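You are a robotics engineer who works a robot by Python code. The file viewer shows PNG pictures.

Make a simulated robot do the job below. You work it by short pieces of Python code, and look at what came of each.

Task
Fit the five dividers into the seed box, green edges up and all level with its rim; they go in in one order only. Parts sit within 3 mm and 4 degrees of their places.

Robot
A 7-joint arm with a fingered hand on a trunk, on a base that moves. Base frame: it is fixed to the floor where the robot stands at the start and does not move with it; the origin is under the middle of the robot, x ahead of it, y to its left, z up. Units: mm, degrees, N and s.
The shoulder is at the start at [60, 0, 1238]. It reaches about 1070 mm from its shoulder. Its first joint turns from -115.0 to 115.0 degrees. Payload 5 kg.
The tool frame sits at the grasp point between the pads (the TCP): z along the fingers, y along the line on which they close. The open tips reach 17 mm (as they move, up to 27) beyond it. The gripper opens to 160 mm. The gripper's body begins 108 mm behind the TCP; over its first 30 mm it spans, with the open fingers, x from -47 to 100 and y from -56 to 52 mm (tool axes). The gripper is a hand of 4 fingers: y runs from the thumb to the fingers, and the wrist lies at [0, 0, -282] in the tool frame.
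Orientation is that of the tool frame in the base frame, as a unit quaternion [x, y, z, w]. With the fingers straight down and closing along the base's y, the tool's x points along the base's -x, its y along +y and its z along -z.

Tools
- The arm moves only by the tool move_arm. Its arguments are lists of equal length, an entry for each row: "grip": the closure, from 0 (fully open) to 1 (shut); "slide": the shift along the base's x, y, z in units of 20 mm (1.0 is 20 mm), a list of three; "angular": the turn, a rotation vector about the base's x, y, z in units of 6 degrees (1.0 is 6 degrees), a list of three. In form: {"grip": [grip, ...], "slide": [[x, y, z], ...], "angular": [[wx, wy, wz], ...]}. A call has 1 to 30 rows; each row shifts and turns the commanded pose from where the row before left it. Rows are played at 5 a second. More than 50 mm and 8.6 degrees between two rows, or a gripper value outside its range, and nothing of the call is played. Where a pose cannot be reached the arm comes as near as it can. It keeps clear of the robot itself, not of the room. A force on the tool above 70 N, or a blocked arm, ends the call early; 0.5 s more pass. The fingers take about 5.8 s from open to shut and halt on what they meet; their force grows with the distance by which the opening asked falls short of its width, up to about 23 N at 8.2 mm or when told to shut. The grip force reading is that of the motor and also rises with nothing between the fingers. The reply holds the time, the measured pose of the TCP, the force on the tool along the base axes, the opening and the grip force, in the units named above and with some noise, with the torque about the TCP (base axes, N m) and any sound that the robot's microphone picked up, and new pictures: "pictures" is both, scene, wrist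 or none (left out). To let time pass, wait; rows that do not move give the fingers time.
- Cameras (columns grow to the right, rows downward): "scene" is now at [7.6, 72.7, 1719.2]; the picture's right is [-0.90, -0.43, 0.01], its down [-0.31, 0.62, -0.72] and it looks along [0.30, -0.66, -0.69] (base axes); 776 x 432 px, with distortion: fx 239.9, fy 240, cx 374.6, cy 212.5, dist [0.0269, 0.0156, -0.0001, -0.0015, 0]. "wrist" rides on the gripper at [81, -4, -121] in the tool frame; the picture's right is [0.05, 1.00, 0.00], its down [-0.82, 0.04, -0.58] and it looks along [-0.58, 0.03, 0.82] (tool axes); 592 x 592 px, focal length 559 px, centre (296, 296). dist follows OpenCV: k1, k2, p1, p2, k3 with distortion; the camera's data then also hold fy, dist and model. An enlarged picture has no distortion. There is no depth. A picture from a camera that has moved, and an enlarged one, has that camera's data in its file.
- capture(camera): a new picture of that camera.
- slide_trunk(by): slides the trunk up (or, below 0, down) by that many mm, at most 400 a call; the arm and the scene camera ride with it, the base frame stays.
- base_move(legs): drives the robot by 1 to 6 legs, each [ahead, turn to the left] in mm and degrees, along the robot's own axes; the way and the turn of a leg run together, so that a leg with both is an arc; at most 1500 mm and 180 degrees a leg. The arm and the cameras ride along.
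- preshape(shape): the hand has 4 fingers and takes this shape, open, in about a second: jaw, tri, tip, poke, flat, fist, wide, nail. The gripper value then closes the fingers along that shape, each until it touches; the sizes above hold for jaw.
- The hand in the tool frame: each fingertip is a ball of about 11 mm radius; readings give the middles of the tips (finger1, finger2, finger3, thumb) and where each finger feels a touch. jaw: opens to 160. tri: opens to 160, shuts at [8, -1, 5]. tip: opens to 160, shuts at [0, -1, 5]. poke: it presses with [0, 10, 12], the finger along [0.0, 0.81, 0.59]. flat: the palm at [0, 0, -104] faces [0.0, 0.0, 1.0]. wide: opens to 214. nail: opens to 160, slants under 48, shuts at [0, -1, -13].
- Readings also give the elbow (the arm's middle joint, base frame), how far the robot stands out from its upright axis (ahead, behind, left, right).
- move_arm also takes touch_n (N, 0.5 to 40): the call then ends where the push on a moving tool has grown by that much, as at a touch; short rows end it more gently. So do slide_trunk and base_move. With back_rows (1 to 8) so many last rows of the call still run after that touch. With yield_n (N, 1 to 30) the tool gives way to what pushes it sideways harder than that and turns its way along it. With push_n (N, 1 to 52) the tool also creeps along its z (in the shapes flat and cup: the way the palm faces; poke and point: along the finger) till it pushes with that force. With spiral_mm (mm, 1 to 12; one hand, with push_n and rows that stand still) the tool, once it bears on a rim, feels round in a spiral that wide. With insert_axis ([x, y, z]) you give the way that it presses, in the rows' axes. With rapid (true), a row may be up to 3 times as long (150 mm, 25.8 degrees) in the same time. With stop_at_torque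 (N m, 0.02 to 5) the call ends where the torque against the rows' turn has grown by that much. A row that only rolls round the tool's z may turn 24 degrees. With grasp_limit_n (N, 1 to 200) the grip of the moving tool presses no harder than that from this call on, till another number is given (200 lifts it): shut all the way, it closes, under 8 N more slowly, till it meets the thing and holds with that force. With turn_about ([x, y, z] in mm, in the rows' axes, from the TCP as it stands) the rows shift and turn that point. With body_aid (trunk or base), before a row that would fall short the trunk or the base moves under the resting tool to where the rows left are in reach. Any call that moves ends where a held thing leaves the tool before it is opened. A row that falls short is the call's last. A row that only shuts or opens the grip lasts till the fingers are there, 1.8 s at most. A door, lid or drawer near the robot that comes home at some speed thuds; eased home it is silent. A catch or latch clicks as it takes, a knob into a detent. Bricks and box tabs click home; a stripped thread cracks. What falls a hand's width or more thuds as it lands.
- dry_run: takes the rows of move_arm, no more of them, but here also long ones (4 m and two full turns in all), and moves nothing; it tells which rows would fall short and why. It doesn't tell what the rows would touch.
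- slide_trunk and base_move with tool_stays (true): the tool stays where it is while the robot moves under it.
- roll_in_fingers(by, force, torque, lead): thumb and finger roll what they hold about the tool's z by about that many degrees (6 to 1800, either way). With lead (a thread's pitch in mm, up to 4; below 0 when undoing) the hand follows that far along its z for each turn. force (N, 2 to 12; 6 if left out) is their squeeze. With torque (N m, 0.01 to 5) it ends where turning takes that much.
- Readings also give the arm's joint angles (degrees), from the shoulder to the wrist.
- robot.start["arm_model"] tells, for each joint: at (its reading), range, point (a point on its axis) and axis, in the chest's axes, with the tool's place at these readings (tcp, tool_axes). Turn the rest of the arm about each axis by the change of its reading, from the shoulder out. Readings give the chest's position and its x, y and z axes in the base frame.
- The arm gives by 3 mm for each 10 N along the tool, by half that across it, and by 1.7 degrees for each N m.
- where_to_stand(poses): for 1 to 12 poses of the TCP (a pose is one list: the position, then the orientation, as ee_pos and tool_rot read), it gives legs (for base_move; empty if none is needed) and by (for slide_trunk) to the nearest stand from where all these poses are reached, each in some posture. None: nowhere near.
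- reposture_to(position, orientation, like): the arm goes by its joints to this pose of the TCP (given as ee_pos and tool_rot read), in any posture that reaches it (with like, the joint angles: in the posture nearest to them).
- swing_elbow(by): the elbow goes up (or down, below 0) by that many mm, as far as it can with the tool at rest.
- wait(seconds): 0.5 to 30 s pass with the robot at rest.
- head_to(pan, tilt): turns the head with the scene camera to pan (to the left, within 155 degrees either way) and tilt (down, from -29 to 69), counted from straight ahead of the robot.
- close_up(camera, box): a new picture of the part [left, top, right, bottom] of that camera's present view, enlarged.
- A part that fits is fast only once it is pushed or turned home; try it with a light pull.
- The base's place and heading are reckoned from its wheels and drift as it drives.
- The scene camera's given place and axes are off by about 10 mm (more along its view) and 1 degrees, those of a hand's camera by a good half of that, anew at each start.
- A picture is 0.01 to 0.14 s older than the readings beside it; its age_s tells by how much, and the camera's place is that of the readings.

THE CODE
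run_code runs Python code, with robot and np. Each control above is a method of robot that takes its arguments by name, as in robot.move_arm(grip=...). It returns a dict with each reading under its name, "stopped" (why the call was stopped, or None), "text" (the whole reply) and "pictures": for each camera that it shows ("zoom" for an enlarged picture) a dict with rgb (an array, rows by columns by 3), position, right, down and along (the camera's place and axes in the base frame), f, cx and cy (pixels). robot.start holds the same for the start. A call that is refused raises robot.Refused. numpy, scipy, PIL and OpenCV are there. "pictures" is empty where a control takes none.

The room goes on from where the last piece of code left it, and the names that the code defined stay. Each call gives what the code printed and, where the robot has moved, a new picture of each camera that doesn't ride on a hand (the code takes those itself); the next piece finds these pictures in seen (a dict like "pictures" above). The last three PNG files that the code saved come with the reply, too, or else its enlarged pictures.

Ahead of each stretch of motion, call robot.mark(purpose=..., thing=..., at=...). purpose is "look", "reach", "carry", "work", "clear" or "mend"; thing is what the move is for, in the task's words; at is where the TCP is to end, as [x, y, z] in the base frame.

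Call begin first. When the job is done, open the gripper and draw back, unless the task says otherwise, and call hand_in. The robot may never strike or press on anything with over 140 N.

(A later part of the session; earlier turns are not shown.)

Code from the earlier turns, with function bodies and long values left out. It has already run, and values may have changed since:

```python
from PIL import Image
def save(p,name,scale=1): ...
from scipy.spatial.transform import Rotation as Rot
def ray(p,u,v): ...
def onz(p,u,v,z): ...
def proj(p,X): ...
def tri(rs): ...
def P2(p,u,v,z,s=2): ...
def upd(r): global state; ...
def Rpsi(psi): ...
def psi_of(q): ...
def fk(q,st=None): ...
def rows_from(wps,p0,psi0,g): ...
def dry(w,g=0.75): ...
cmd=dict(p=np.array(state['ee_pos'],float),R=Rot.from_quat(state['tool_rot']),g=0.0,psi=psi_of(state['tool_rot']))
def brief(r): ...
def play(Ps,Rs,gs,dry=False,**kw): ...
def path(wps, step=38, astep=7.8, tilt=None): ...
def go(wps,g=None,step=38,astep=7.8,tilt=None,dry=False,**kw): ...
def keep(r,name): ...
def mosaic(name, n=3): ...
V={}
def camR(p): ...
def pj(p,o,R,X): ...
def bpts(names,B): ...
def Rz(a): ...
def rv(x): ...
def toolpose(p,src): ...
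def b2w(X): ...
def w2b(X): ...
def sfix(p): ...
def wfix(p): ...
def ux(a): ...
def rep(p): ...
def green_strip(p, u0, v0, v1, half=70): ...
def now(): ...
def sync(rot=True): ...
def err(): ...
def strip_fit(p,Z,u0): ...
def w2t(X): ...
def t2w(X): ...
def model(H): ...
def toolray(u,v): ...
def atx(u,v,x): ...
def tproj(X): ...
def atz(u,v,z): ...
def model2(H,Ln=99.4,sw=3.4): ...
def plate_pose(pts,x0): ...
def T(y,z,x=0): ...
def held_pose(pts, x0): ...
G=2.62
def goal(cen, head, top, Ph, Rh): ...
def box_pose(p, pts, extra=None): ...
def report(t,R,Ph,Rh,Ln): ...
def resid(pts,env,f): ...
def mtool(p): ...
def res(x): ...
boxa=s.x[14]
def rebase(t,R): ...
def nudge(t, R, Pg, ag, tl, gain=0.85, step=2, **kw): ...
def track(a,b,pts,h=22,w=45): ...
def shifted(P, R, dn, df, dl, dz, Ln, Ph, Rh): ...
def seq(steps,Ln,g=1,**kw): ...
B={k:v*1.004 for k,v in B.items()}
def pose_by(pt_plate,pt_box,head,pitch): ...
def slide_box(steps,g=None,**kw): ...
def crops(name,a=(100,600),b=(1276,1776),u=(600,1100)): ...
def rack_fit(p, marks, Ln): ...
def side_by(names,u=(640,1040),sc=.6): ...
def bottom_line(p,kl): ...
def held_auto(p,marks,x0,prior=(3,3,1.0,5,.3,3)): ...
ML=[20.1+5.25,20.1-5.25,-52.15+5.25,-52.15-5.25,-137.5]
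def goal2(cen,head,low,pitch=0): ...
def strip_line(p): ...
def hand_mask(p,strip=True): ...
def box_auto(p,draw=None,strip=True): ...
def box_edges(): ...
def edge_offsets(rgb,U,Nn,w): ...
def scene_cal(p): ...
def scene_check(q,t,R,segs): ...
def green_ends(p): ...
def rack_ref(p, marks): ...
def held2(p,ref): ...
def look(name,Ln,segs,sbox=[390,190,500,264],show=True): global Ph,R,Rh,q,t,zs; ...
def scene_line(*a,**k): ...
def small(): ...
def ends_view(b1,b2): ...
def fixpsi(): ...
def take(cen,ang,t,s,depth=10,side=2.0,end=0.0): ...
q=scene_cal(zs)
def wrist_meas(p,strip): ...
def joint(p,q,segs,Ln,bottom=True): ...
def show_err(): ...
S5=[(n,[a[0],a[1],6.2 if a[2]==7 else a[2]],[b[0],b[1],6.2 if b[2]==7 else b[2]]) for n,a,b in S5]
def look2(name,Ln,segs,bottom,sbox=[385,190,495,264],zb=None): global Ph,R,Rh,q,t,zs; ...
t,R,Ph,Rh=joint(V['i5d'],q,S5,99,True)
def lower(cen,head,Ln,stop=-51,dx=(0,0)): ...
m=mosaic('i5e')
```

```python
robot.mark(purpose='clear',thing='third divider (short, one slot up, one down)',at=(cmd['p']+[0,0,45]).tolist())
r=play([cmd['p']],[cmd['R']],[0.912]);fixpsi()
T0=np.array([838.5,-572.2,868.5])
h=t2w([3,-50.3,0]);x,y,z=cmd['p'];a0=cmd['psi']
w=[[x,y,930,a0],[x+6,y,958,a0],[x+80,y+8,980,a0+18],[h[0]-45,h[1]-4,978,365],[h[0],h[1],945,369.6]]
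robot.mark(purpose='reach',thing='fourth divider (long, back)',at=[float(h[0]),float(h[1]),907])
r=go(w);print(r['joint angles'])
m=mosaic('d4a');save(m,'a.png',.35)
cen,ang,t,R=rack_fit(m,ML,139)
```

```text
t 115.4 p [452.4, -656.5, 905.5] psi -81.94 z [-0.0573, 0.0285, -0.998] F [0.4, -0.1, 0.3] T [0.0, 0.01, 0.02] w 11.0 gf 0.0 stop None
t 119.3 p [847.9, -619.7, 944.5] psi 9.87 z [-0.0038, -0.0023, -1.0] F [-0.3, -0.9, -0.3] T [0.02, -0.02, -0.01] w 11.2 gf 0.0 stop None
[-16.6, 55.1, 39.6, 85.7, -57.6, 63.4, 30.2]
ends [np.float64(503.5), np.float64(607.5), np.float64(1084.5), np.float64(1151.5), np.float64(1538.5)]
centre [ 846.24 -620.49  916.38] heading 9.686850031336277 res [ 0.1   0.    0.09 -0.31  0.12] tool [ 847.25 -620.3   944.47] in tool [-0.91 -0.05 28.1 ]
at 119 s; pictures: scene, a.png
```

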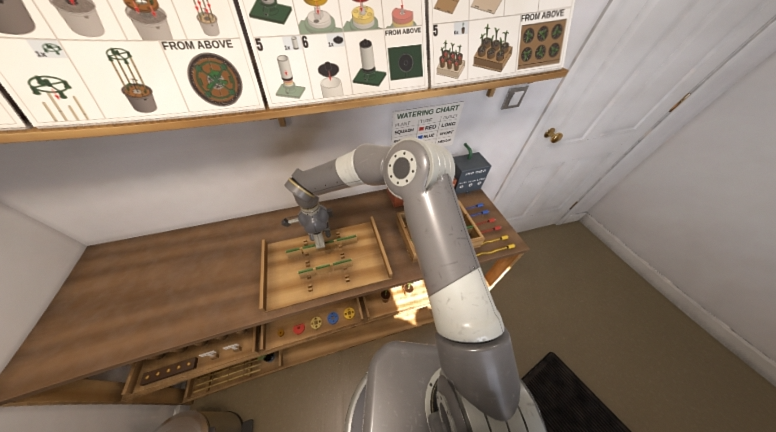

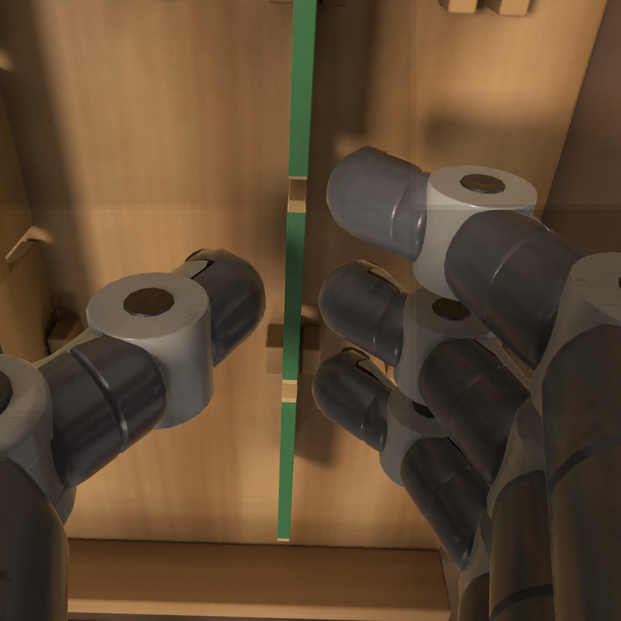

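```python
r=take(cen,ang,t,3,depth=9.5,side=0)
m=mosaic('d4b');ref=rack_ref(m,ML)
if all(isinstance(a,list) for a in r['touch']):
    x,y,z=cmd['p'];hd=cmd['psi']
    robot.mark(purpose='carry',thing='fourth divider (long, back)',at=b2w([3,B['K'],-10]).tolist())
    r=go([[x,y,z+26,hd]],step=9);print(r.get('touch'))
    m=mosaic('d4c');Ph,Rh=held2(m,ref);side_by(['d4b','d4c'],sc=.4)
```

```text
t 120.6 p [851.8, -621.1, 904.0] psi 9.87 z [-0.002, -0.0002, -1.0] F [-1.1, -0.4, -0.2] T [0.0, 0.02, -0.04] w 11.2 gf 0.1 stop None
touch None
t 121.8 p [852.0, -621.2, 903.8] psi 9.87 z [-0.0018, -0.0022, -1.0] F [-0.3, 0.0, -0.1] T [-0.01, 0.0, 0.04] w 0.0 gf 7.3 stop None
[[29.9, 10.9, 7.0], [0.5, 10.8, 6.5], [-29.9, 10.8, 7.4], [-0.4, -12.7, 5.2]] [[29.8, 2.9, 5.7], [0.1, 2.0, 5.5], [-29.7, 1.9, 6.4], [-0.4, -3.1, 5.5]]
ref [ -4.12   0.74 -12.93] 0.18889320041591795 [ 0.03 -0.05  0.13 -0.11]
t 123.0 p [852.6, -621.1, 930.3] psi 9.87 z [-0.0018, -0.0022, -1.0] F [0.4, 0.5, 0.5] T [0.02, 0.03, -0.02] w 0.0 gf 7.3 stop None
[[30.3, 1.5, 6.2], [-0.7, 2.1, 5.7], [-30.4, 2.1, 5.9], [-0.1, -2.5, 5.1]]
bottom edge 0.086 11.0 6.0
held [ -4.16   0.35 -12.83   2.74   0.69   0.21] cost 2.4
at 123 s; pictures: scene, a.png
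```

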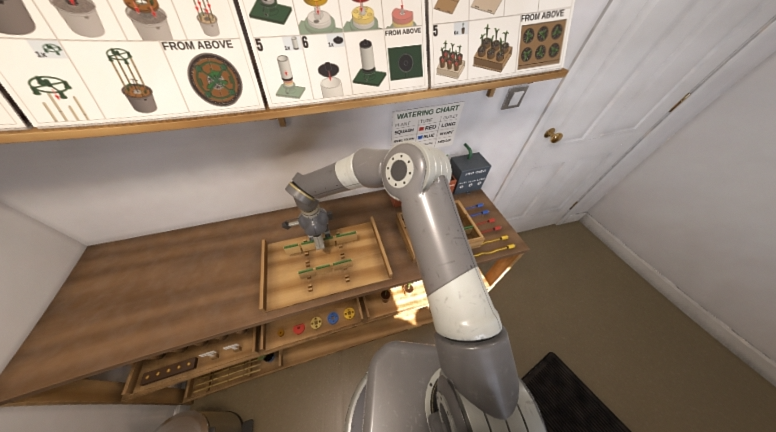

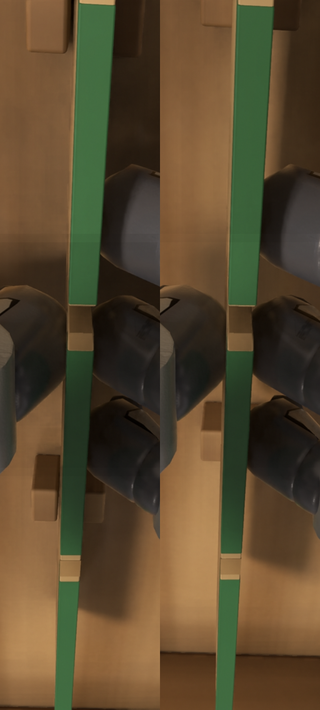

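```python
Pg,ag,tl=goal2((-1,B['K']-.5),360+boxa,9,0.4);print(Pg,ag,tl)
x,y,z=cmd['p']
w=[[x-2,y,965,hd],[x-60,y-8,986,hd],[Pg[0]+45,Pg[1]+5,988,ag],[*Pg,ag]]
r=go(w,step=28,tilt=tl);print(r.get('touch'),r['joint angles'])
S4=[('near bot',[132,-2.5,50],[90,-2.5,50]),('near band',[132,-G,6.2],[90,-G,6.2]),('near top',[132,G,0],[90,G,0]),('mid bot',[70,-2.5,50],[35,-2.5,50]),('far bot',[-130,-2.5,50],[-90,-2.5,50]),('far top',[-132,G,0],[-90,G,0]),('far band',[-132,-G,6.2],[-90,-G,6.2]),('near end',[138.3,2.5,5],[138.3,2.5,42]),('far end',[-138.3,-2.5,5],[-138.3,-2.5,35])]
look2('i4a',139,S4,True)
```

```text
[ 377.33 -683.19  964.72] 369.06562919704515 [-2.74 -0.3  -0.01]
t 127.4 p [381.4, -683.0, 964.5] psi 8.94 z [0.0017, -0.048, -0.9988] F [-0.2, -0.3, -1.1] T [-0.03, 0.02, 0.0] w 0.0 gf 6.8 stop None
[[30.1, 2.5, 6.7], [-0.1, 2.6, 7.0], [-29.8, 2.6, 6.2], [0.7, -2.5, 5.8]] [29.5, 50.4, 39.1, 91.2, -54.1, 58.0, -12.1]
scene [ 4.58  0.22 -6.66 -0.19  0.26 -0.24] n 768.0 med 0.22
bottom edge 0.139 19.0 10.5
wrist only [[141.59, -23.78, 8.45], [-136.4, -21.91, 7.07]]
tool [ 0.39 -0.16 -0.73  0.12  0.1  -0.19] held [ -4.15   0.69 -12.93   3.29   0.98   0.41] {'near bot': -0.5, 'near band': 0.1, 'near top': 0.8, 'mid bot': -0.1, 'far bot': 0.6, 'far top': -0.5, 'far band': -0.0, 'near end': -3.0, 'far end': 1.4}
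[139, 0, 50] [141.84 -24.03   8.67]
[-139, 0, 50] [-136.14  -21.88    6.98]
[139, 0, 0] [141.53 -24.59  58.66]
[-139, 0, 0] [-136.45  -22.45   56.97]
err [ 3.79 -0.61 -1.33] [ 0.11  0.35 -0.25]
at 127 s; pictures: scene, a.png
```

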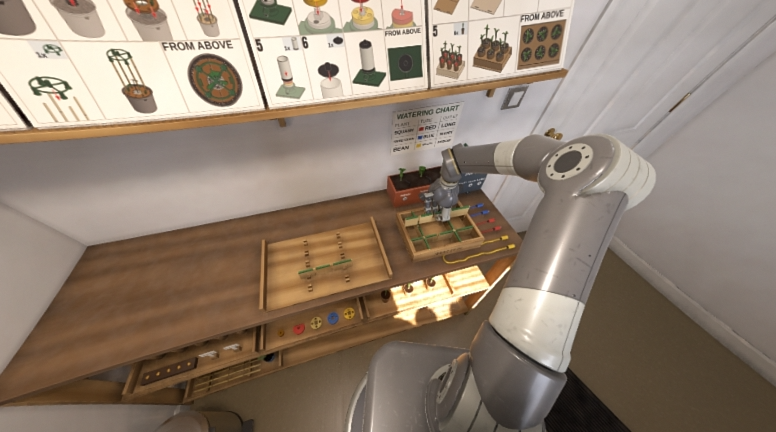

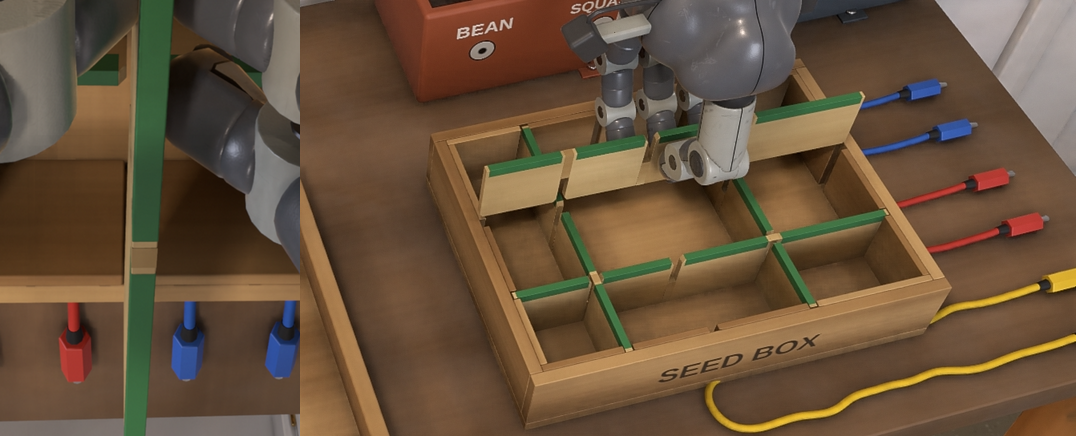

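```python
Pg,ag,tl=goal2((0.2,B['K']),360+boxa,3.3,0.55);print(Pg,ag,tl)
r=nudge(t,R,Pg,ag,tl,gain=.6,step=2)
look2('i4b',139,S4,True);print(B['K'])
```

```text
[ 378.22 -682.31  958.89] 369.2494407838595 [-3.29 -0.46 -0.01]
t 128.5 p [376.7, -683.9, 958.8] psi 9.51 z [-0.0005, -0.0662, -0.9978] F [0.2, 0.9, -0.3] T [-0.01, 0.01, -0.04] w 0.0 gf 7.1 stop None
scene [ 4.42 -0.05 -6.17 -0.16  0.25 -0.23] n 800.0 med 0.23
bottom edge 0.135 19.5 11.0
wrist only [[137.58, -23.17, 3.84], [-140.42, -23.96, 3.63]]
tool [ 1.48  0.36  0.49  0.21  0.08 -0.06] held [ -4.27   0.71 -12.78   3.36   0.9    0.42] {'near bot': -0.7, 'near band': 0.4, 'near top': 1.0, 'mid bot': -0.1, 'far bot': 0.7, 'far top': -0.6, 'far band': -0.1, 'far end': 0.5}
[139, 0, 50] [137.66 -23.26   4.14]
[-139, 0, 50] [-140.34  -23.95    3.56]
[139, 0, 0] [137.56 -22.91  54.14]
[-139, 0, 0] [-140.44  -23.6    53.56]
err [-1.12 -1.26  0.68] [-0.47  0.35  0.15]
-22.065921381863053
at 128 s; pictures: scene, a.png
```

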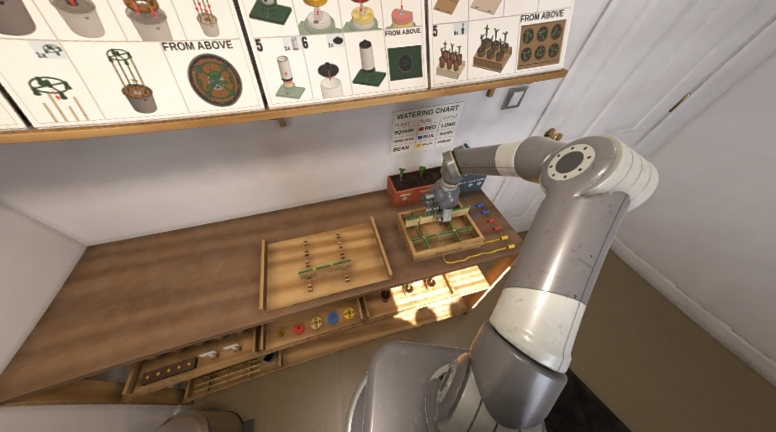

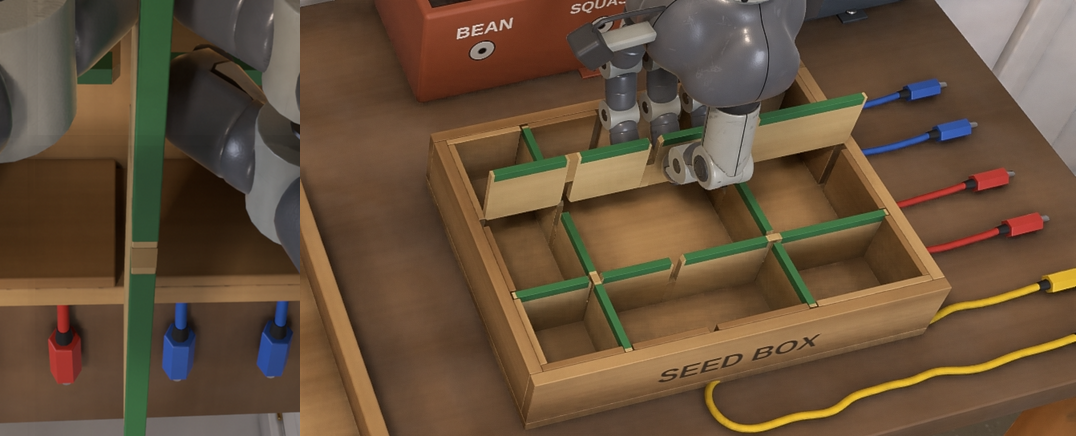

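```python
r=slide_box([(.9,.9,-.6),(1.6,1.55,-1.5),(1.6,1.55,-2.3)])
look2('i4c',139,S4,True)
```

```text
t 129.3 p [379.7, -682.7, 956.6] psi 9.51 z [-0.0005, -0.0662, -0.9978] F [0.7, -0.5, -0.5] T [-0.02, 0.0, -0.02] w 0.0 gf 6.7 stop None
scene [ 4.59  0.27 -6.42 -0.18  0.26 -0.23] n 800.0 med 0.23
bottom edge 0.135 19.5 11.0
wrist only [[139.38, -22.3, 1.91], [-138.62, -22.76, 1.97]]
tool [ 0.4  -0.15  1.07  0.09  0.1  -0.11] held [ -4.31   0.72 -12.72   3.36   0.88   0.42] {'near bot': -0.5, 'near band': 0.2, 'near top': 0.9, 'mid bot': -0.3, 'far bot': 0.6, 'far top': -0.3, 'far band': -0.3, 'far end': 0.4}
[139, 0, 50] [139.4  -22.35   1.99]
[-139, 0, 50] [-138.6   -22.75    1.92]
[139, 0, 0] [139.38 -22.1   51.99]
[-139, 0, 0] [-138.62  -22.5    51.92]
err [-0.87 -1.82  1.13] [-0.36  0.44  0.09]
at 129 s; pictures: scene, a.png
```

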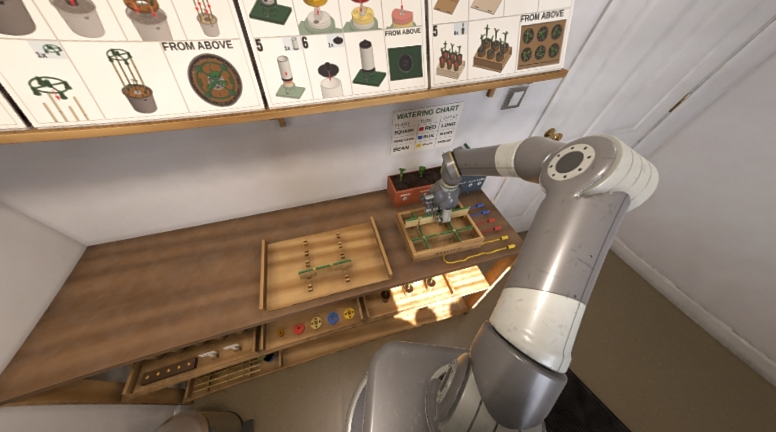

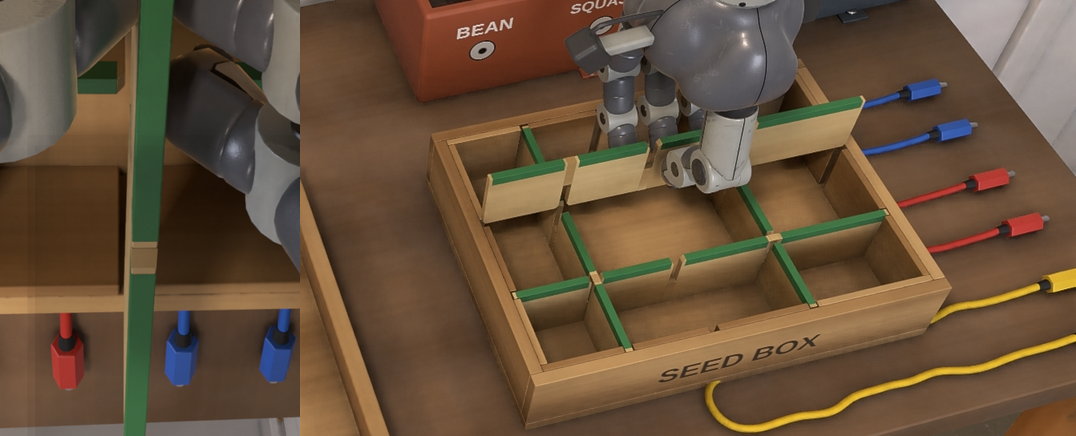

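```python
r=slide_box([(0,.4,-.8),(0,.5,-2),(0,.6,-3.2),(0,.7,-4.4),(0,.7,-5.6)],touch_n=1.5)
look2('i4d',139,S4,True)
```

```text
t 130.6 p [379.5, -680.7, 950.8] psi 9.51 z [-0.0005, -0.0662, -0.9978] F [0.0, 0.2, -0.6] T [0.0, -0.07, 0.0] w 0.0 gf 7.3 stop None
scene [ 4.71  0.4  -6.63 -0.19  0.26 -0.24] n 768.0 med 0.23
bottom edge 0.138 20.0 10.5
wrist only [[140.44, -21.19, 0.32], [-137.4, -22.33, -9.21]]
tool [ 0.09 -0.71  0.33  0.07  0.24 -0.18] held [ -4.73   0.7  -12.82   3.45   2.7    0.34] {'near bot': -0.7, 'near band': -0.2, 'near top': 0.4, 'mid bot': -0.2, 'far bot': 0.6, 'far top': -0.5, 'far band': -0.3, 'near end': -2.3, 'far end': 1.1}
[139, 0, 50] [140.35 -21.54  -0.34]
[-139, 0, 50] [-137.51  -22.3    -9.22]
[139, 0, 0] [138.75 -21.44  49.63]
[-139, 0, 0] [-139.11  -22.2    40.75]
err [-1.02 -2.05 -0.13] [-0.28  0.43 -0.02]
at 131 s; pictures: scene, a.png
```

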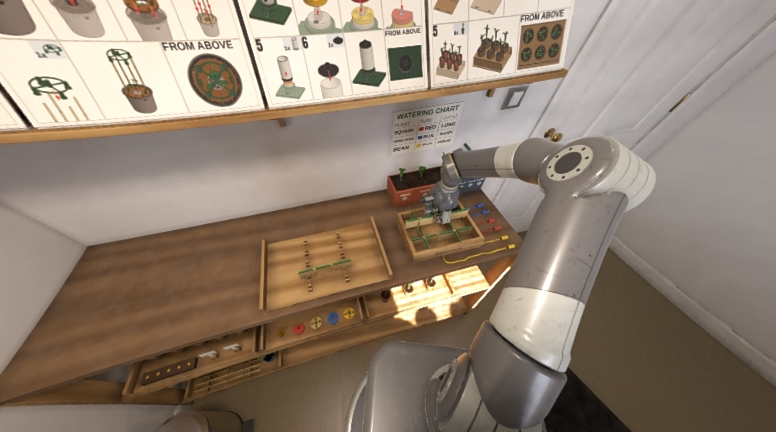

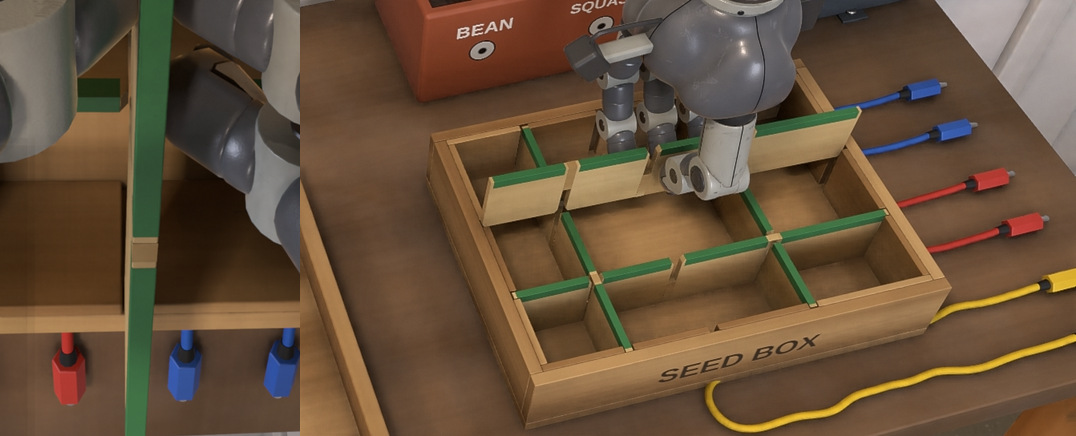

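```python
print(scene_line(q,b2w([132,B['K']+2.5,-.2]),b2w([92,B['K']+2.5,-1.5]),np.array([0,1.,0]),w=5))
u=proj(q,b2w([[138,B['K'],0],[80,B['K'],0]]));print(u)
z2=robot.close_up(camera='scene',box=[400,222,420,233])['pictures']['zoom']
q2=dict(q,f=z2['f'],cx=z2['cx'],cy=z2['cy']);c=proj(q2,b2w([110,B['K'],5]))[0];print(c)
Image.fromarray(z2['rgb']).crop((int(c[0]-190),int(c[1]-90),int(c[0]+190),int(c[1]+90))).resize((1330,630),Image.BICUBIC).save('a.png')
```

```text
(0.91, 1.49)
[[183.36 222.59]
 [261.38 205.76]]
[413.02 188.75]
at 131 s; pictures: a.png
```

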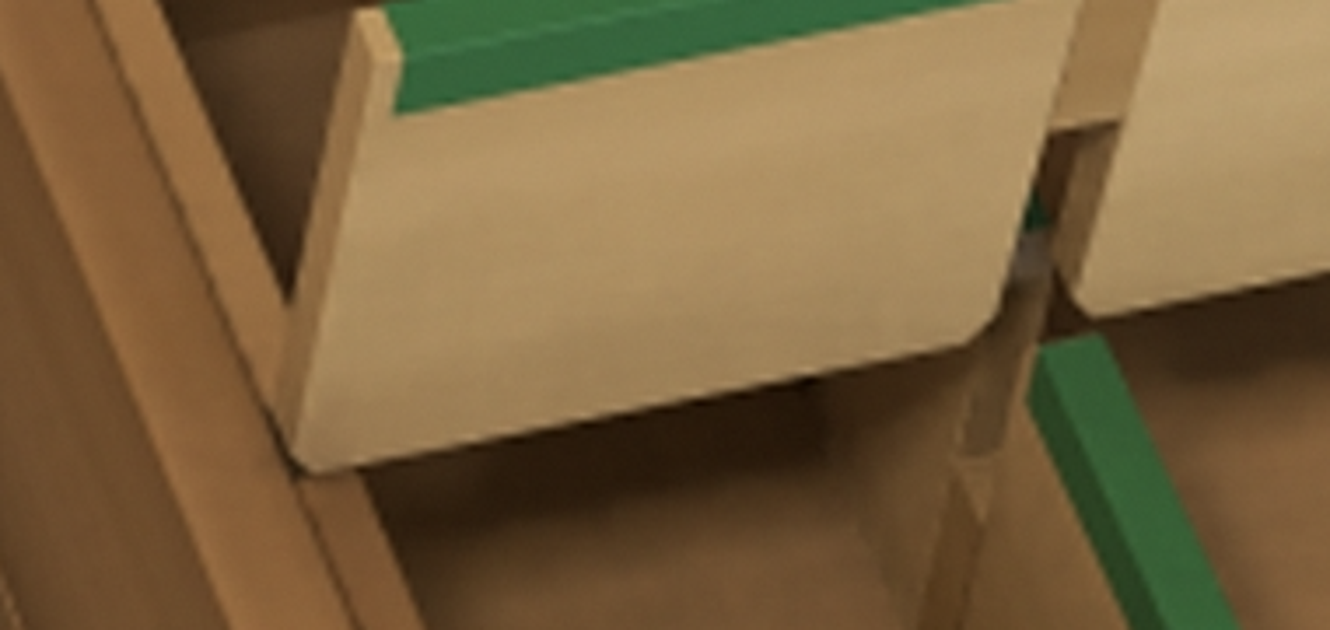

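```python
r=slide_box([(-.2,-.6,.2),(-.4,-1.0,-.2),(-.5,-1.3,-1),(-.5,-1.5,-2),(-.5,-1.7,-3.2)],touch_n=1.5)
look2('i4e',139,S4,True,zb=[395,208,455,242])
```

```text
t 131.9 p [379.8, -682.8, 947.0] psi 9.51 z [0.0015, -0.0661, -0.9978] F [-0.2, -0.2, -0.3] T [0.04, -0.08, -0.02] w 0.0 gf 6.8 stop None
scene [ 4.53 -0.09 -5.84 -0.15  0.24 -0.24] n 770.0 med 0.23
bottom edge 0.141 35.5 18.0
wrist only [[141.98, -20.77, 1.15], [-135.42, -22.0, -17.09]]
tool [ 0.04  0.19  0.18  0.05  0.09 -0.11] held [ -5.22   1.14 -12.72   4.78   4.34   0.52] {'near bot': -0.5, 'near band': -0.1, 'near top': 1.1, 'mid bot': -0.4, 'far bot': 0.6, 'far top': -0.5, 'far band': 0.2, 'far end': 1.0}
[139, 0, 50] [141.63 -20.86   0.56]
[-139, 0, 50] [-135.81  -21.97  -17.16]
[139, 0, 0] [138.45 -21.83  50.44]
[-139, 0, 0] [-138.99  -22.94   32.73]
err [-0.08 -0.48 -0.45] [-0.38  0.25  0.12]
at 132 s; pictures: scene, a.png
```

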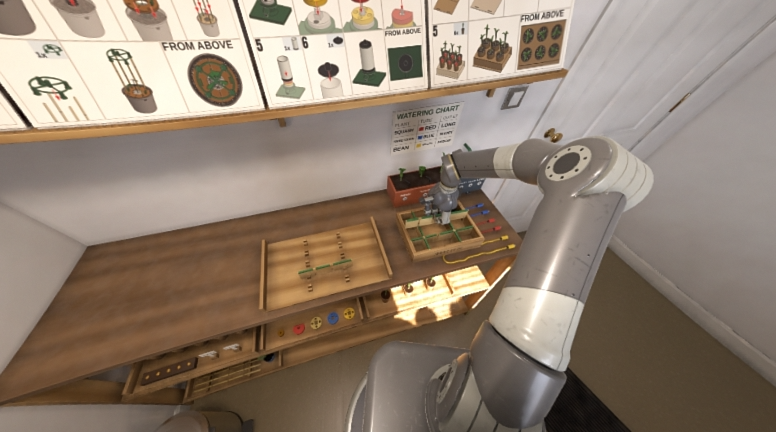

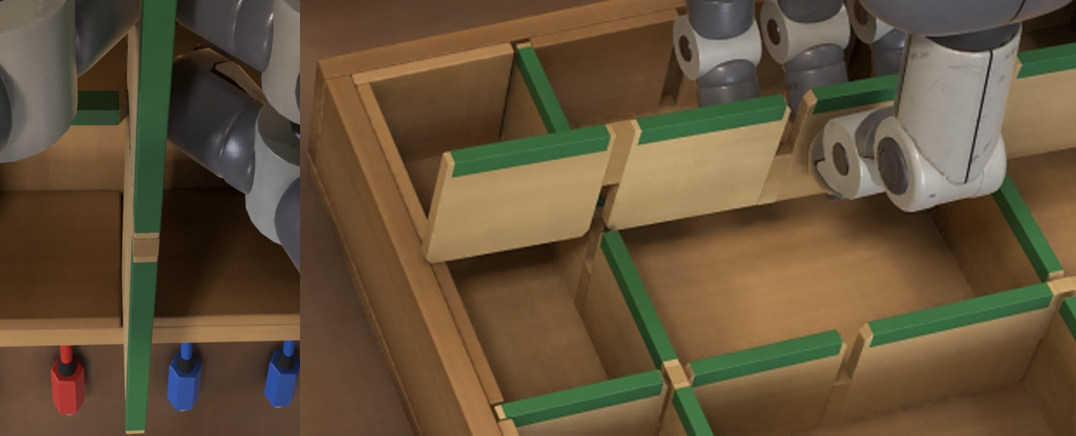

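```python
r=slide_box([(-.3,-.1,1.0),(-1.2,-.6,1.6),(-1.9,-1.0,1.6)])
look2('i4f',139,S4,True,zb=[395,208,455,242])
```

```text
t 132.6 p [377.0, -682.2, 948.3] psi 9.50 z [-0.0003, -0.0682, -0.9977] F [-0.1, 0.0, -1.4] T [0.05, -0.02, 0.0] w 0.0 gf 6.9 stop None
scene [ 4.74  0.18 -6.3  -0.17  0.26 -0.24] n 765.0 med 0.23
bottom edge 0.139 36.0 19.0
wrist only [[139.53, -21.35, 0.52], [-138.19, -22.63, -12.02]]
tool [ 0.41 -0.51  0.12  0.17  0.22 -0.12] held [ -4.84   1.19 -12.79   4.91   3.38   0.45] {'near bot': -0.8, 'near band': -0.1, 'near top': 0.8, 'mid bot': -0.6, 'far bot': 0.6, 'far top': -0.6, 'far band': -0.1, 'near end': -2.4, 'far end': 1.5}
[139, 0, 50] [139.43 -21.68  -0.03]
[-139, 0, 50] [-138.31  -22.59  -12.05]
[139, 0, 0] [137.27 -22.75  49.91]
[-139, 0, 0] [-140.47  -23.67   37.89]
err [ 0.06 -0.28  0.18] [-0.39  0.46  0.07]
at 133 s; pictures: scene, a.png
```

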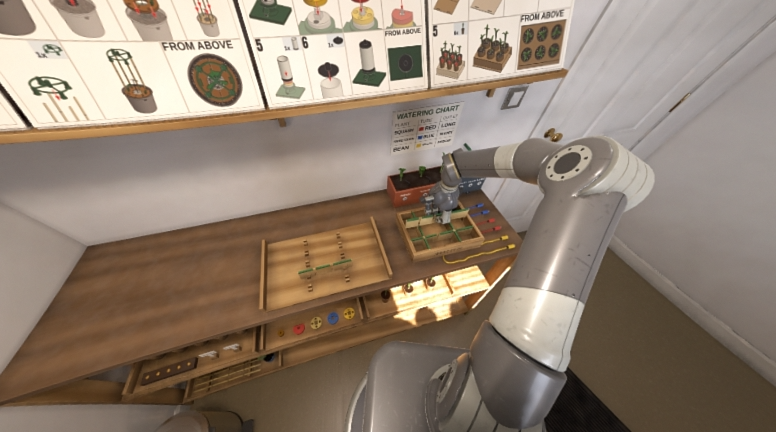

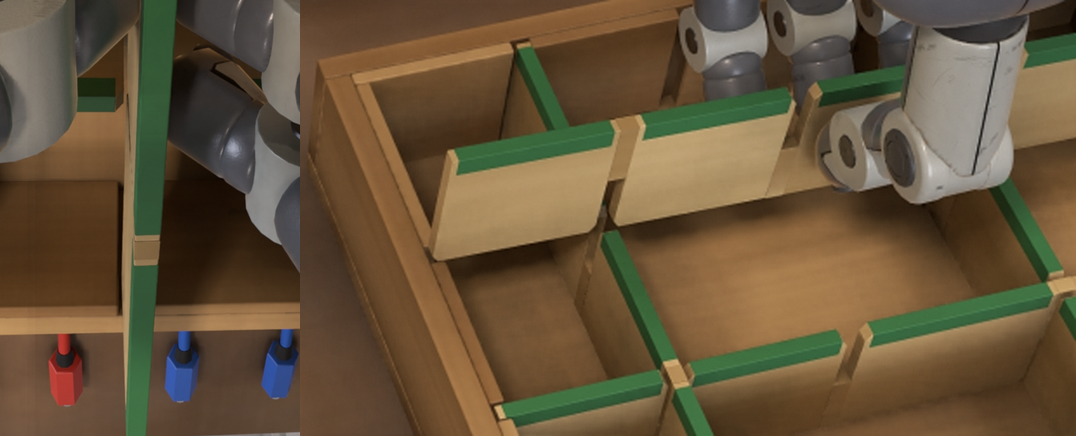

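```python
print(scene_line(q,b2w([132,B['K']+2.5,-.3]),b2w([92,B['K']+2.5,-2.0]),np.array([0,1.,0]),w=5))
r=slide_box([(0,-.6,0),(0,-.9,-.4),(0,-1.0,-1.4),(0,-1.0,-2.6)],touch_n=1.5)
look2('i4g',139,S4,True,zb=[395,208,455,242])
```

```text
(0.63, 1.51)
t 133.8 p [377.4, -685.4, 946.0] psi 9.50 z [-0.0027, -0.0644, -0.9979] F [-1.3, 1.3, -0.1] T [-0.01, 0.01, -0.03] w 0.0 gf 7.4 stop None
scene [ 4.92  0.28 -6.62 -0.19  0.27 -0.24] n 772.0 med 0.22
bottom edge 0.126 49.5 27.5
wrist only [[138.63, -23.01, -3.41], [-139.16, -22.47, -14.2]]
tool [ 0.77  0.31  0.22  0.16  0.29 -0.17] held [ -4.81   1.54 -12.72   6.12   3.08   0.79] {'near bot': -0.9, 'near band': 0.0, 'near top': 0.9, 'mid bot': -0.4, 'far bot': 0.6, 'far top': -0.3, 'far band': 0.2, 'near end': -2.7, 'far end': 1.4}
[139, 0, 50] [138.57 -23.46  -4.02]
[-139, 0, 50] [-139.24  -22.41  -14.26]
[139, 0, 0] [136.72 -25.68  45.89]
[-139, 0, 0] [-141.09  -24.63   35.65]
err [-0.57 -0.84 -0.32] [-0.27  0.55  0.02]
at 134 s; pictures: scene, a.png
```

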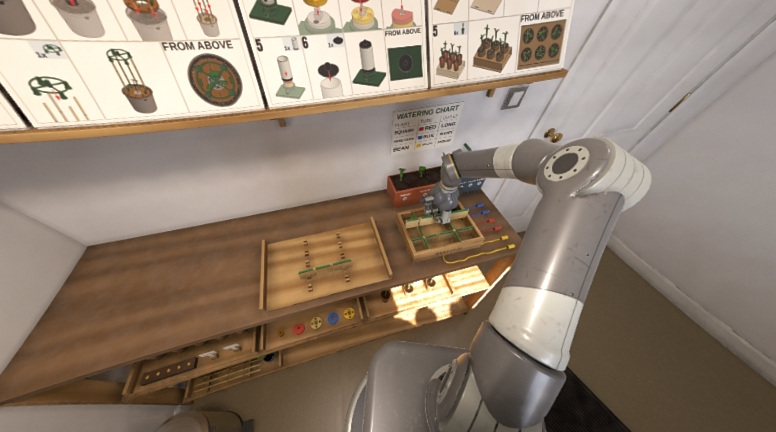

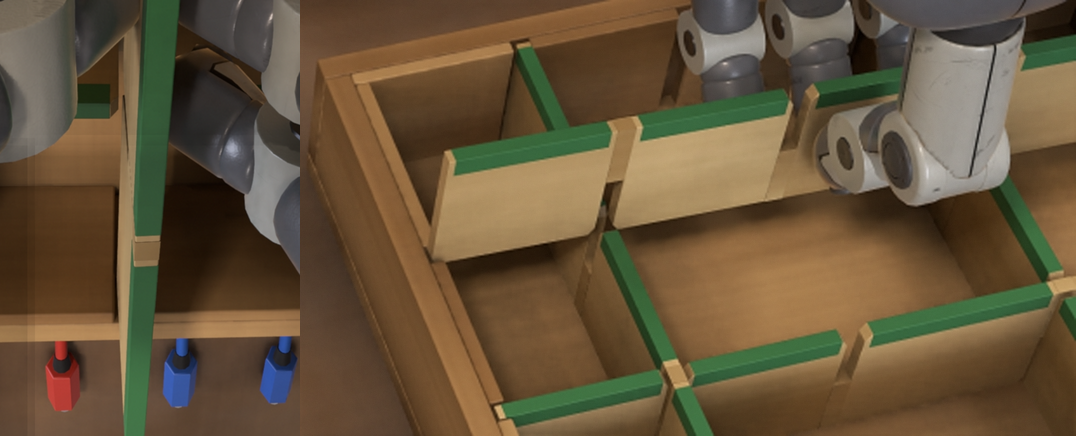

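```python
Rh=Rot.from_euler('xyz',[4.9,2.8,.55],degrees=True);Ph=np.array([-4.8,1.2,-12.75])
r=lower((0.2,B['K']),360+boxa,139)
m=mosaic('i4h');print(green_ends(m)[1],green_ends(V['i4g'])[1])
save(robot.close_up(camera='scene',box=[385,190,495,264])['pictures']['zoom'],'a.png',1.5)
```

```text
[ 0.61  2.23 -1.65]
t 136.5 p [380.0, -683.1, 910.1] psi 9.66 z [-0.0264, -0.0905, -0.9955] F [-1.2, 0.5, -0.6] T [0.03, 0.03, 0.04] w 0.0 gf 6.8 stop stopped in row 11: the force on the tool changed by as much as was asked; the commanded pose now lies on the row's line, as far along as the tool got
[[30.5, 2.7, 6.2], [0.1, 2.1, 6.0], [-31.0, 2.3, 5.4], [-0.8, -2.7, 5.0]] [  5.4  -23.15  -8.47]
[ 774.9  887.4 1372.6 1435.4] [ 778.   889.5 1370.4 1432.5]
at 137 s; pictures: scene, a.png
```

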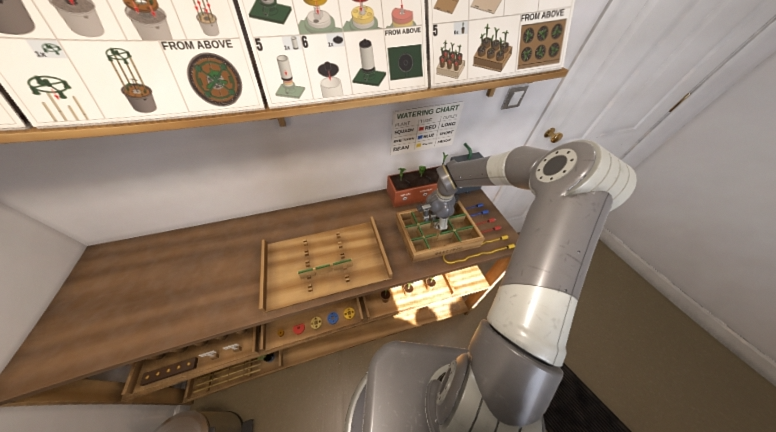

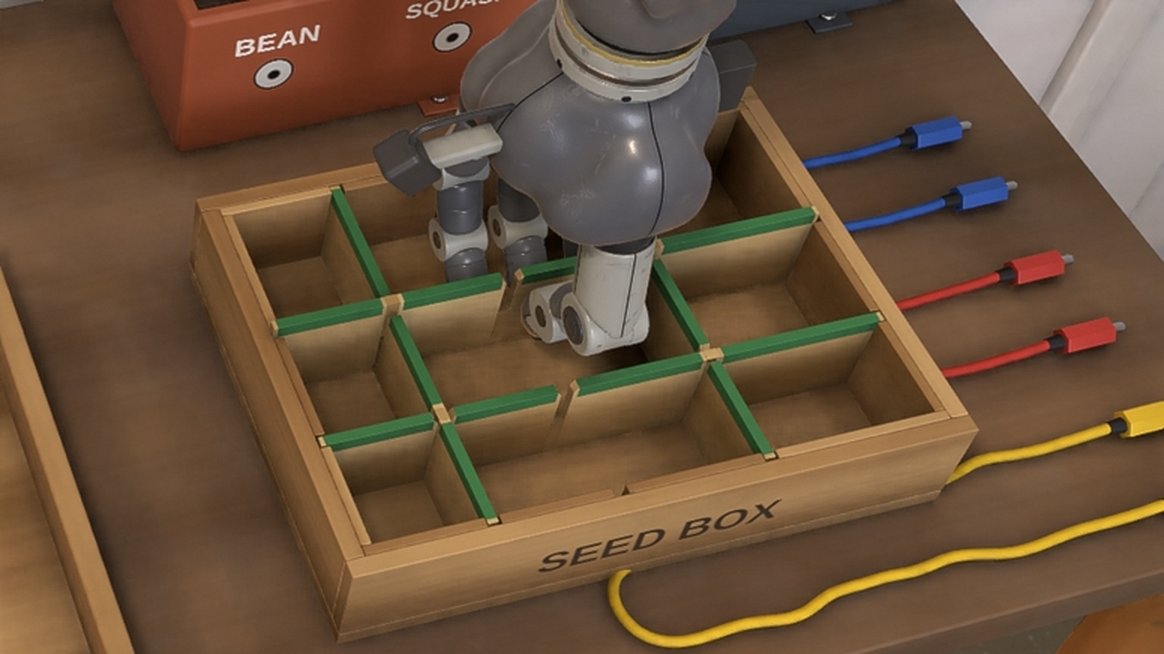

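```python
r=slide_box([(0,0,-2),(0,0,-4),(0,0,-5.5)],touch_n=3.5);print(w2b(r['ee_pos']))
m=mosaic('i4i');print(green_ends(m)[1])
save(robot.close_up(camera='scene',box=[385,190,495,264])['pictures']['zoom'],'a.png',1.5)
```

```text
t 138.0 p [378.8, -682.0, 904.8] psi 9.66 z [-0.0264, -0.0905, -0.9955] F [0.1, 0.0, 1.3] T [0.0, 0.01, 0.05] w 0.0 gf 7.0 stop stopped in row 3: the force on the tool changed by as much as was asked; the commanded pose now lies on the row's line, as far along as the tool got
[  4.39 -21.87 -13.77]
[ 775.2  888.1 1374.6 1437.5]
at 138 s; pictures: scene, a.png
```

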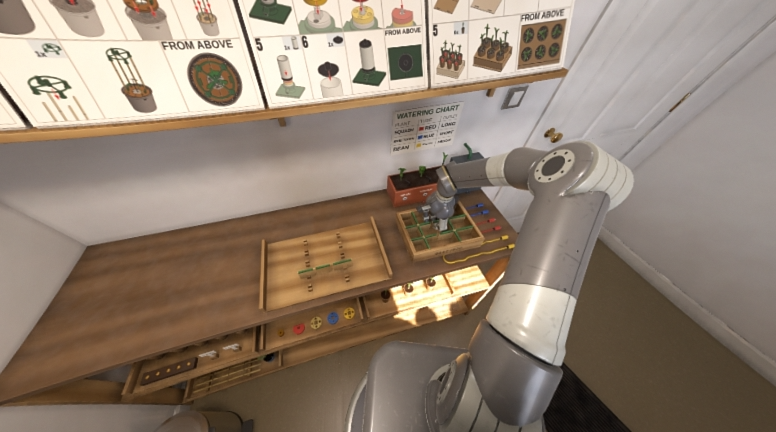

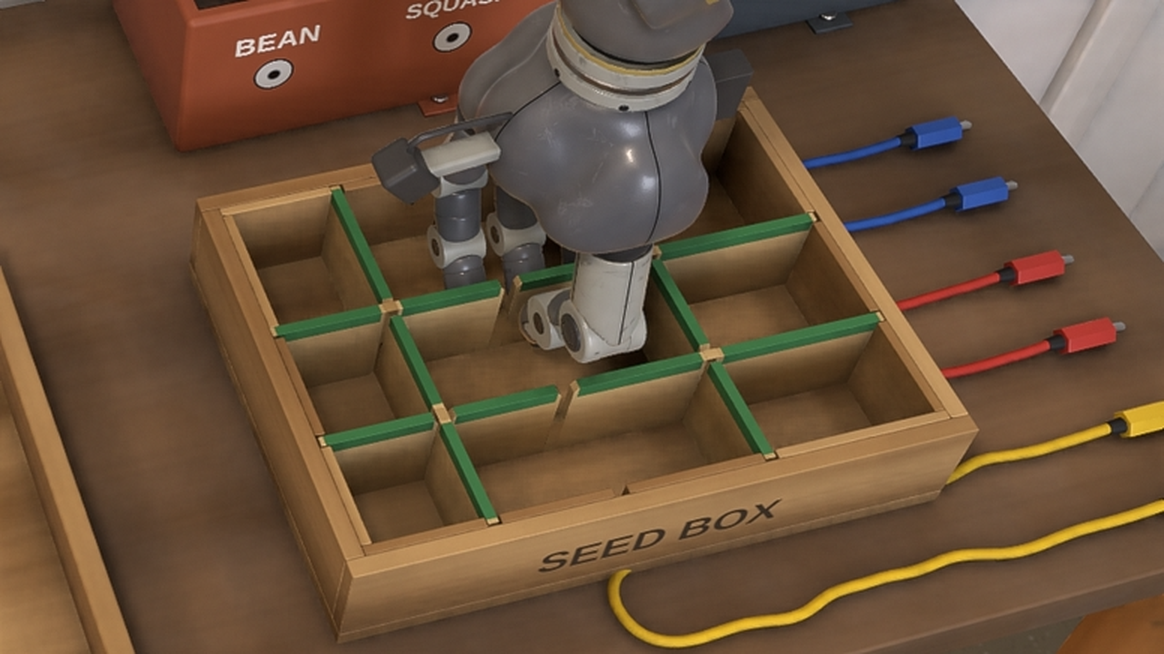

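```python
robot.mark(purpose='clear',thing='fourth divider (long, back)',at=(cmd['p']+[0,0,45]).tolist())
r=play([cmd['p']],[cmd['R']],[0.905]);fixpsi()
T0=np.array([838.3,-571.8,868.5])
h=t2w([-6.5,50.3,0]);x,y,z=cmd['p'];a0=cmd['psi']
w=[[x,y,930,a0],[x+6,y+2,958,a0],[x+80,y+28,980,a0],[h[0]-45,h[1]-15,978,369.6],[h[0],h[1],945,369.6]]
robot.mark(purpose='reach',thing='fifth divider (short, both slots down)',at=[float(h[0]),float(h[1]),909])
r=go(w);print(r['joint angles'])
m=mosaic('d2a');save(m,'a.png',.35)
M2=[40+5.25,40-5.25,-22.05+5.25,-22.05-5.25,-97.2]
cen,ang,t,R=rack_fit(m,M2,99)
```

```text
t 139.2 p [378.8, -682.1, 904.5] psi 9.44 z [-0.0246, -0.0903, -0.9956] F [0.5, 1.0, -0.7] T [0.0, 0.0, -0.04] w 14.1 gf 0.1 stop None
t 142.9 p [823.7, -526.0, 945.0] psi 9.06 z [-0.0022, 0.0018, -1.0] F [-0.8, -0.4, -0.1] T [0.0, -0.01, 0.02] w 14.5 gf 0.1 stop None
[-13.2, 45.7, 41.6, 106.0, -56.2, 52.5, 43.4]
ends [np.float64(172.5), np.float64(300.5), np.float64(802.5), np.float64(887.5), np.float64(1316.5)]
centre [ 830.3  -522.24  916.91] heading 9.719194125774958 res [ 0.05  0.08  0.06 -0.33  0.14] tool [ 822.93 -525.94  945.6 ] in tool [ 7.9  -2.56 28.67]
at 143 s; pictures: scene, a.png
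```

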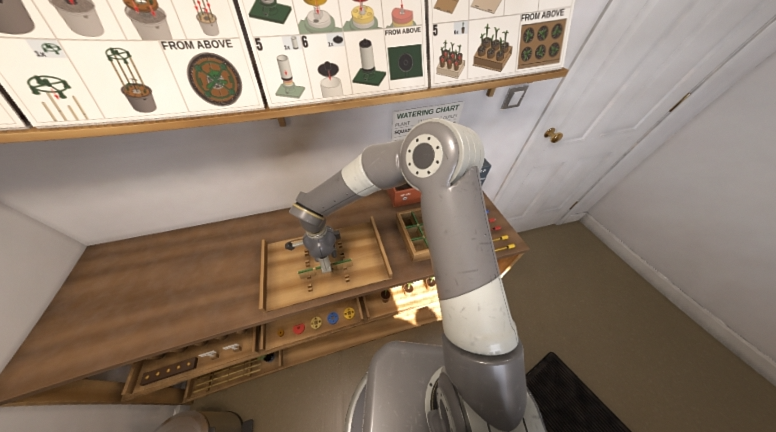

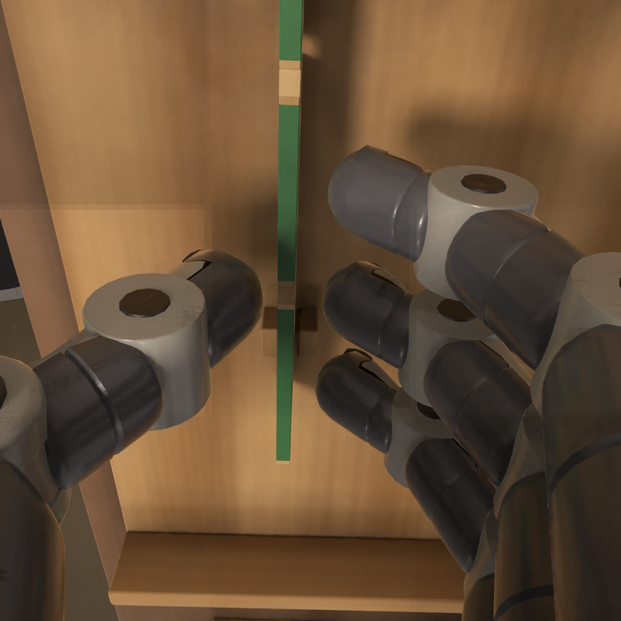

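```python
r=take(cen,ang,cmd['p']+.55*(t-cmd['p']),-6.8,depth=6.5,side=0)
m=mosaic('d2b');ref=rack_ref(m,M2)
if all(isinstance(a,list) for a in r['touch']):
    x,y,z=cmd['p'];hd=cmd['psi']
    robot.mark(purpose='carry',thing='fifth divider (short, both slots down)',at=b2w([B['B'],-7,-7]).tolist())
    r=go([[x,y,z+26,hd]],step=9);print(r.get('touch'))
    m=mosaic('d2c');Ph,Rh=held2(m,ref);side_by(['d2b','d2c'],sc=.35)
```

```text
t 144.2 p [824.3, -523.6, 911.1] psi 9.18 z [-0.0002, 0.002, -1.0] F [-0.8, 0.4, -0.2] T [0.04, -0.03, -0.03] w 14.5 gf 0.1 stop None
touch None
t 146.0 p [824.3, -523.7, 911.5] psi 8.95 z [0.0021, -0.0018, -1.0] F [-0.7, -0.2, 1.4] T [-0.04, -0.05, -0.05] w 0.0 gf 6.8 stop None
[[29.9, 9.8, 6.9], [-0.1, 11.4, 5.6], [-30.2, 11.7, 5.6], [0.3, -12.9, 5.5]] [[29.8, 2.4, 6.5], [0.5, 2.3, 5.9], [-29.9, 2.8, 6.0], [0.3, -2.9, 5.5]]
ref [ 6.4   0.74 -5.8 ] 0.0756901018814588 [ 0.02  0.02  0.03 -0.11  0.04]
t 147.1 p [824.7, -523.1, 937.0] psi 9.29 z [0.0002, -0.002, -1.0] F [-1.0, 0.4, 0.2] T [0.02, -0.02, -0.02] w 0.0 gf 6.6 stop None
[[30.1, 0.9, 7.1], [0.1, 1.9, 5.7], [-31.0, 3.0, 6.6], [-0.4, -2.8, 5.4]]
bottom edge 0.01 5.0 3.0
held [ 6.49 -0.51 -5.74  4.11 -0.36 -2.35] cost 4.2
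at 147 s; pictures: scene, a.png
```

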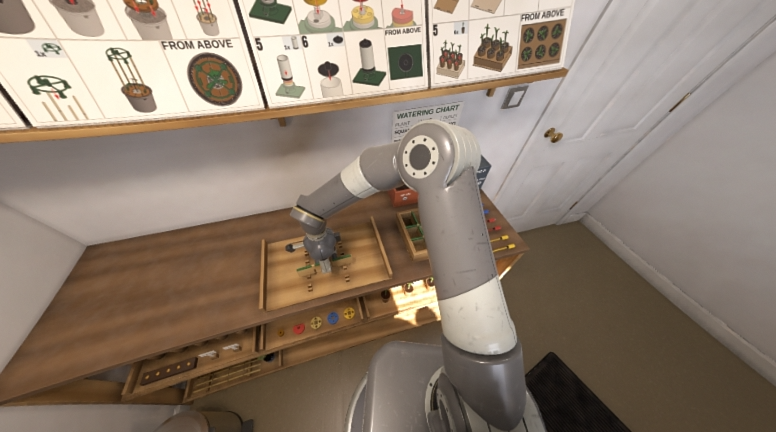

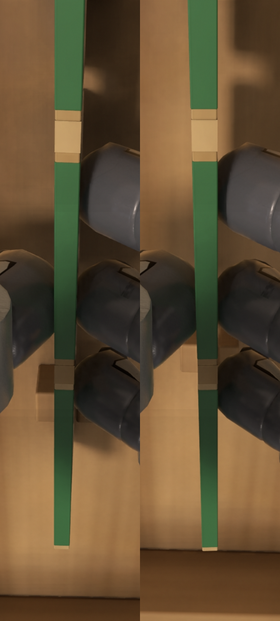

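```python
Rh=Rot.from_euler('xyz',[2.4,-.36,-2.35],degrees=True)
Pg,ag,tl=goal2((B['B'],0),450+boxa,8,0.4);print(Pg,ag,tl)
x,y,z=cmd['p']
w=[[x-2,y-1,970,hd],[x-60,y-18,990,hd+10],[Pg[0]+45,Pg[1]+10,992,ag-6],[*Pg,ag]]
print(go(w,step=26,tilt=tl,dry=True))
r=go(w,step=26,tilt=tl);print(r.get('touch'),r['joint angles'],r.get('heard'))
m=mosaic('i2a');save(m,'a.png',.5)
zs=robot.close_up(camera='scene',box=[385,190,495,264])['pictures']['zoom'];save(zs,'b.png',1.5);q=scene_cal(zs)
```

```text
[ 392.37 -664.59  970.76] 456.5590480709762 [-2.37  0.86  0.02]
every row is in reach
fingertips at the last pose, as now bent (base frame): [[400.0, -633.0, 965.0], [404.0, -663.0, 966.0], [408.0, -692.0, 966.0], [380.0, -665.0, 966.0]]
t 151.9 p [391.1, -664.8, 971.7] psi 96.02 z [0.0342, 0.023, -0.9992] F [0.0, -0.6, 0.2] T [-0.03, 0.0, -0.01] w 0.0 gf 7.2 stop None
[[29.7, 1.1, 6.3], [-0.3, 2.3, 5.3], [-31.2, 2.3, 5.9], [-0.2, -2.7, 5.6]] [36.4, 55.0, 51.1, 91.1, -64.9, 69.1, -98.0] None
scene [ 4.56  0.47 -6.45 -0.19  0.26 -0.23] n 806.0 med 0.25
at 152 s; pictures: scene, a.png, b.png
```

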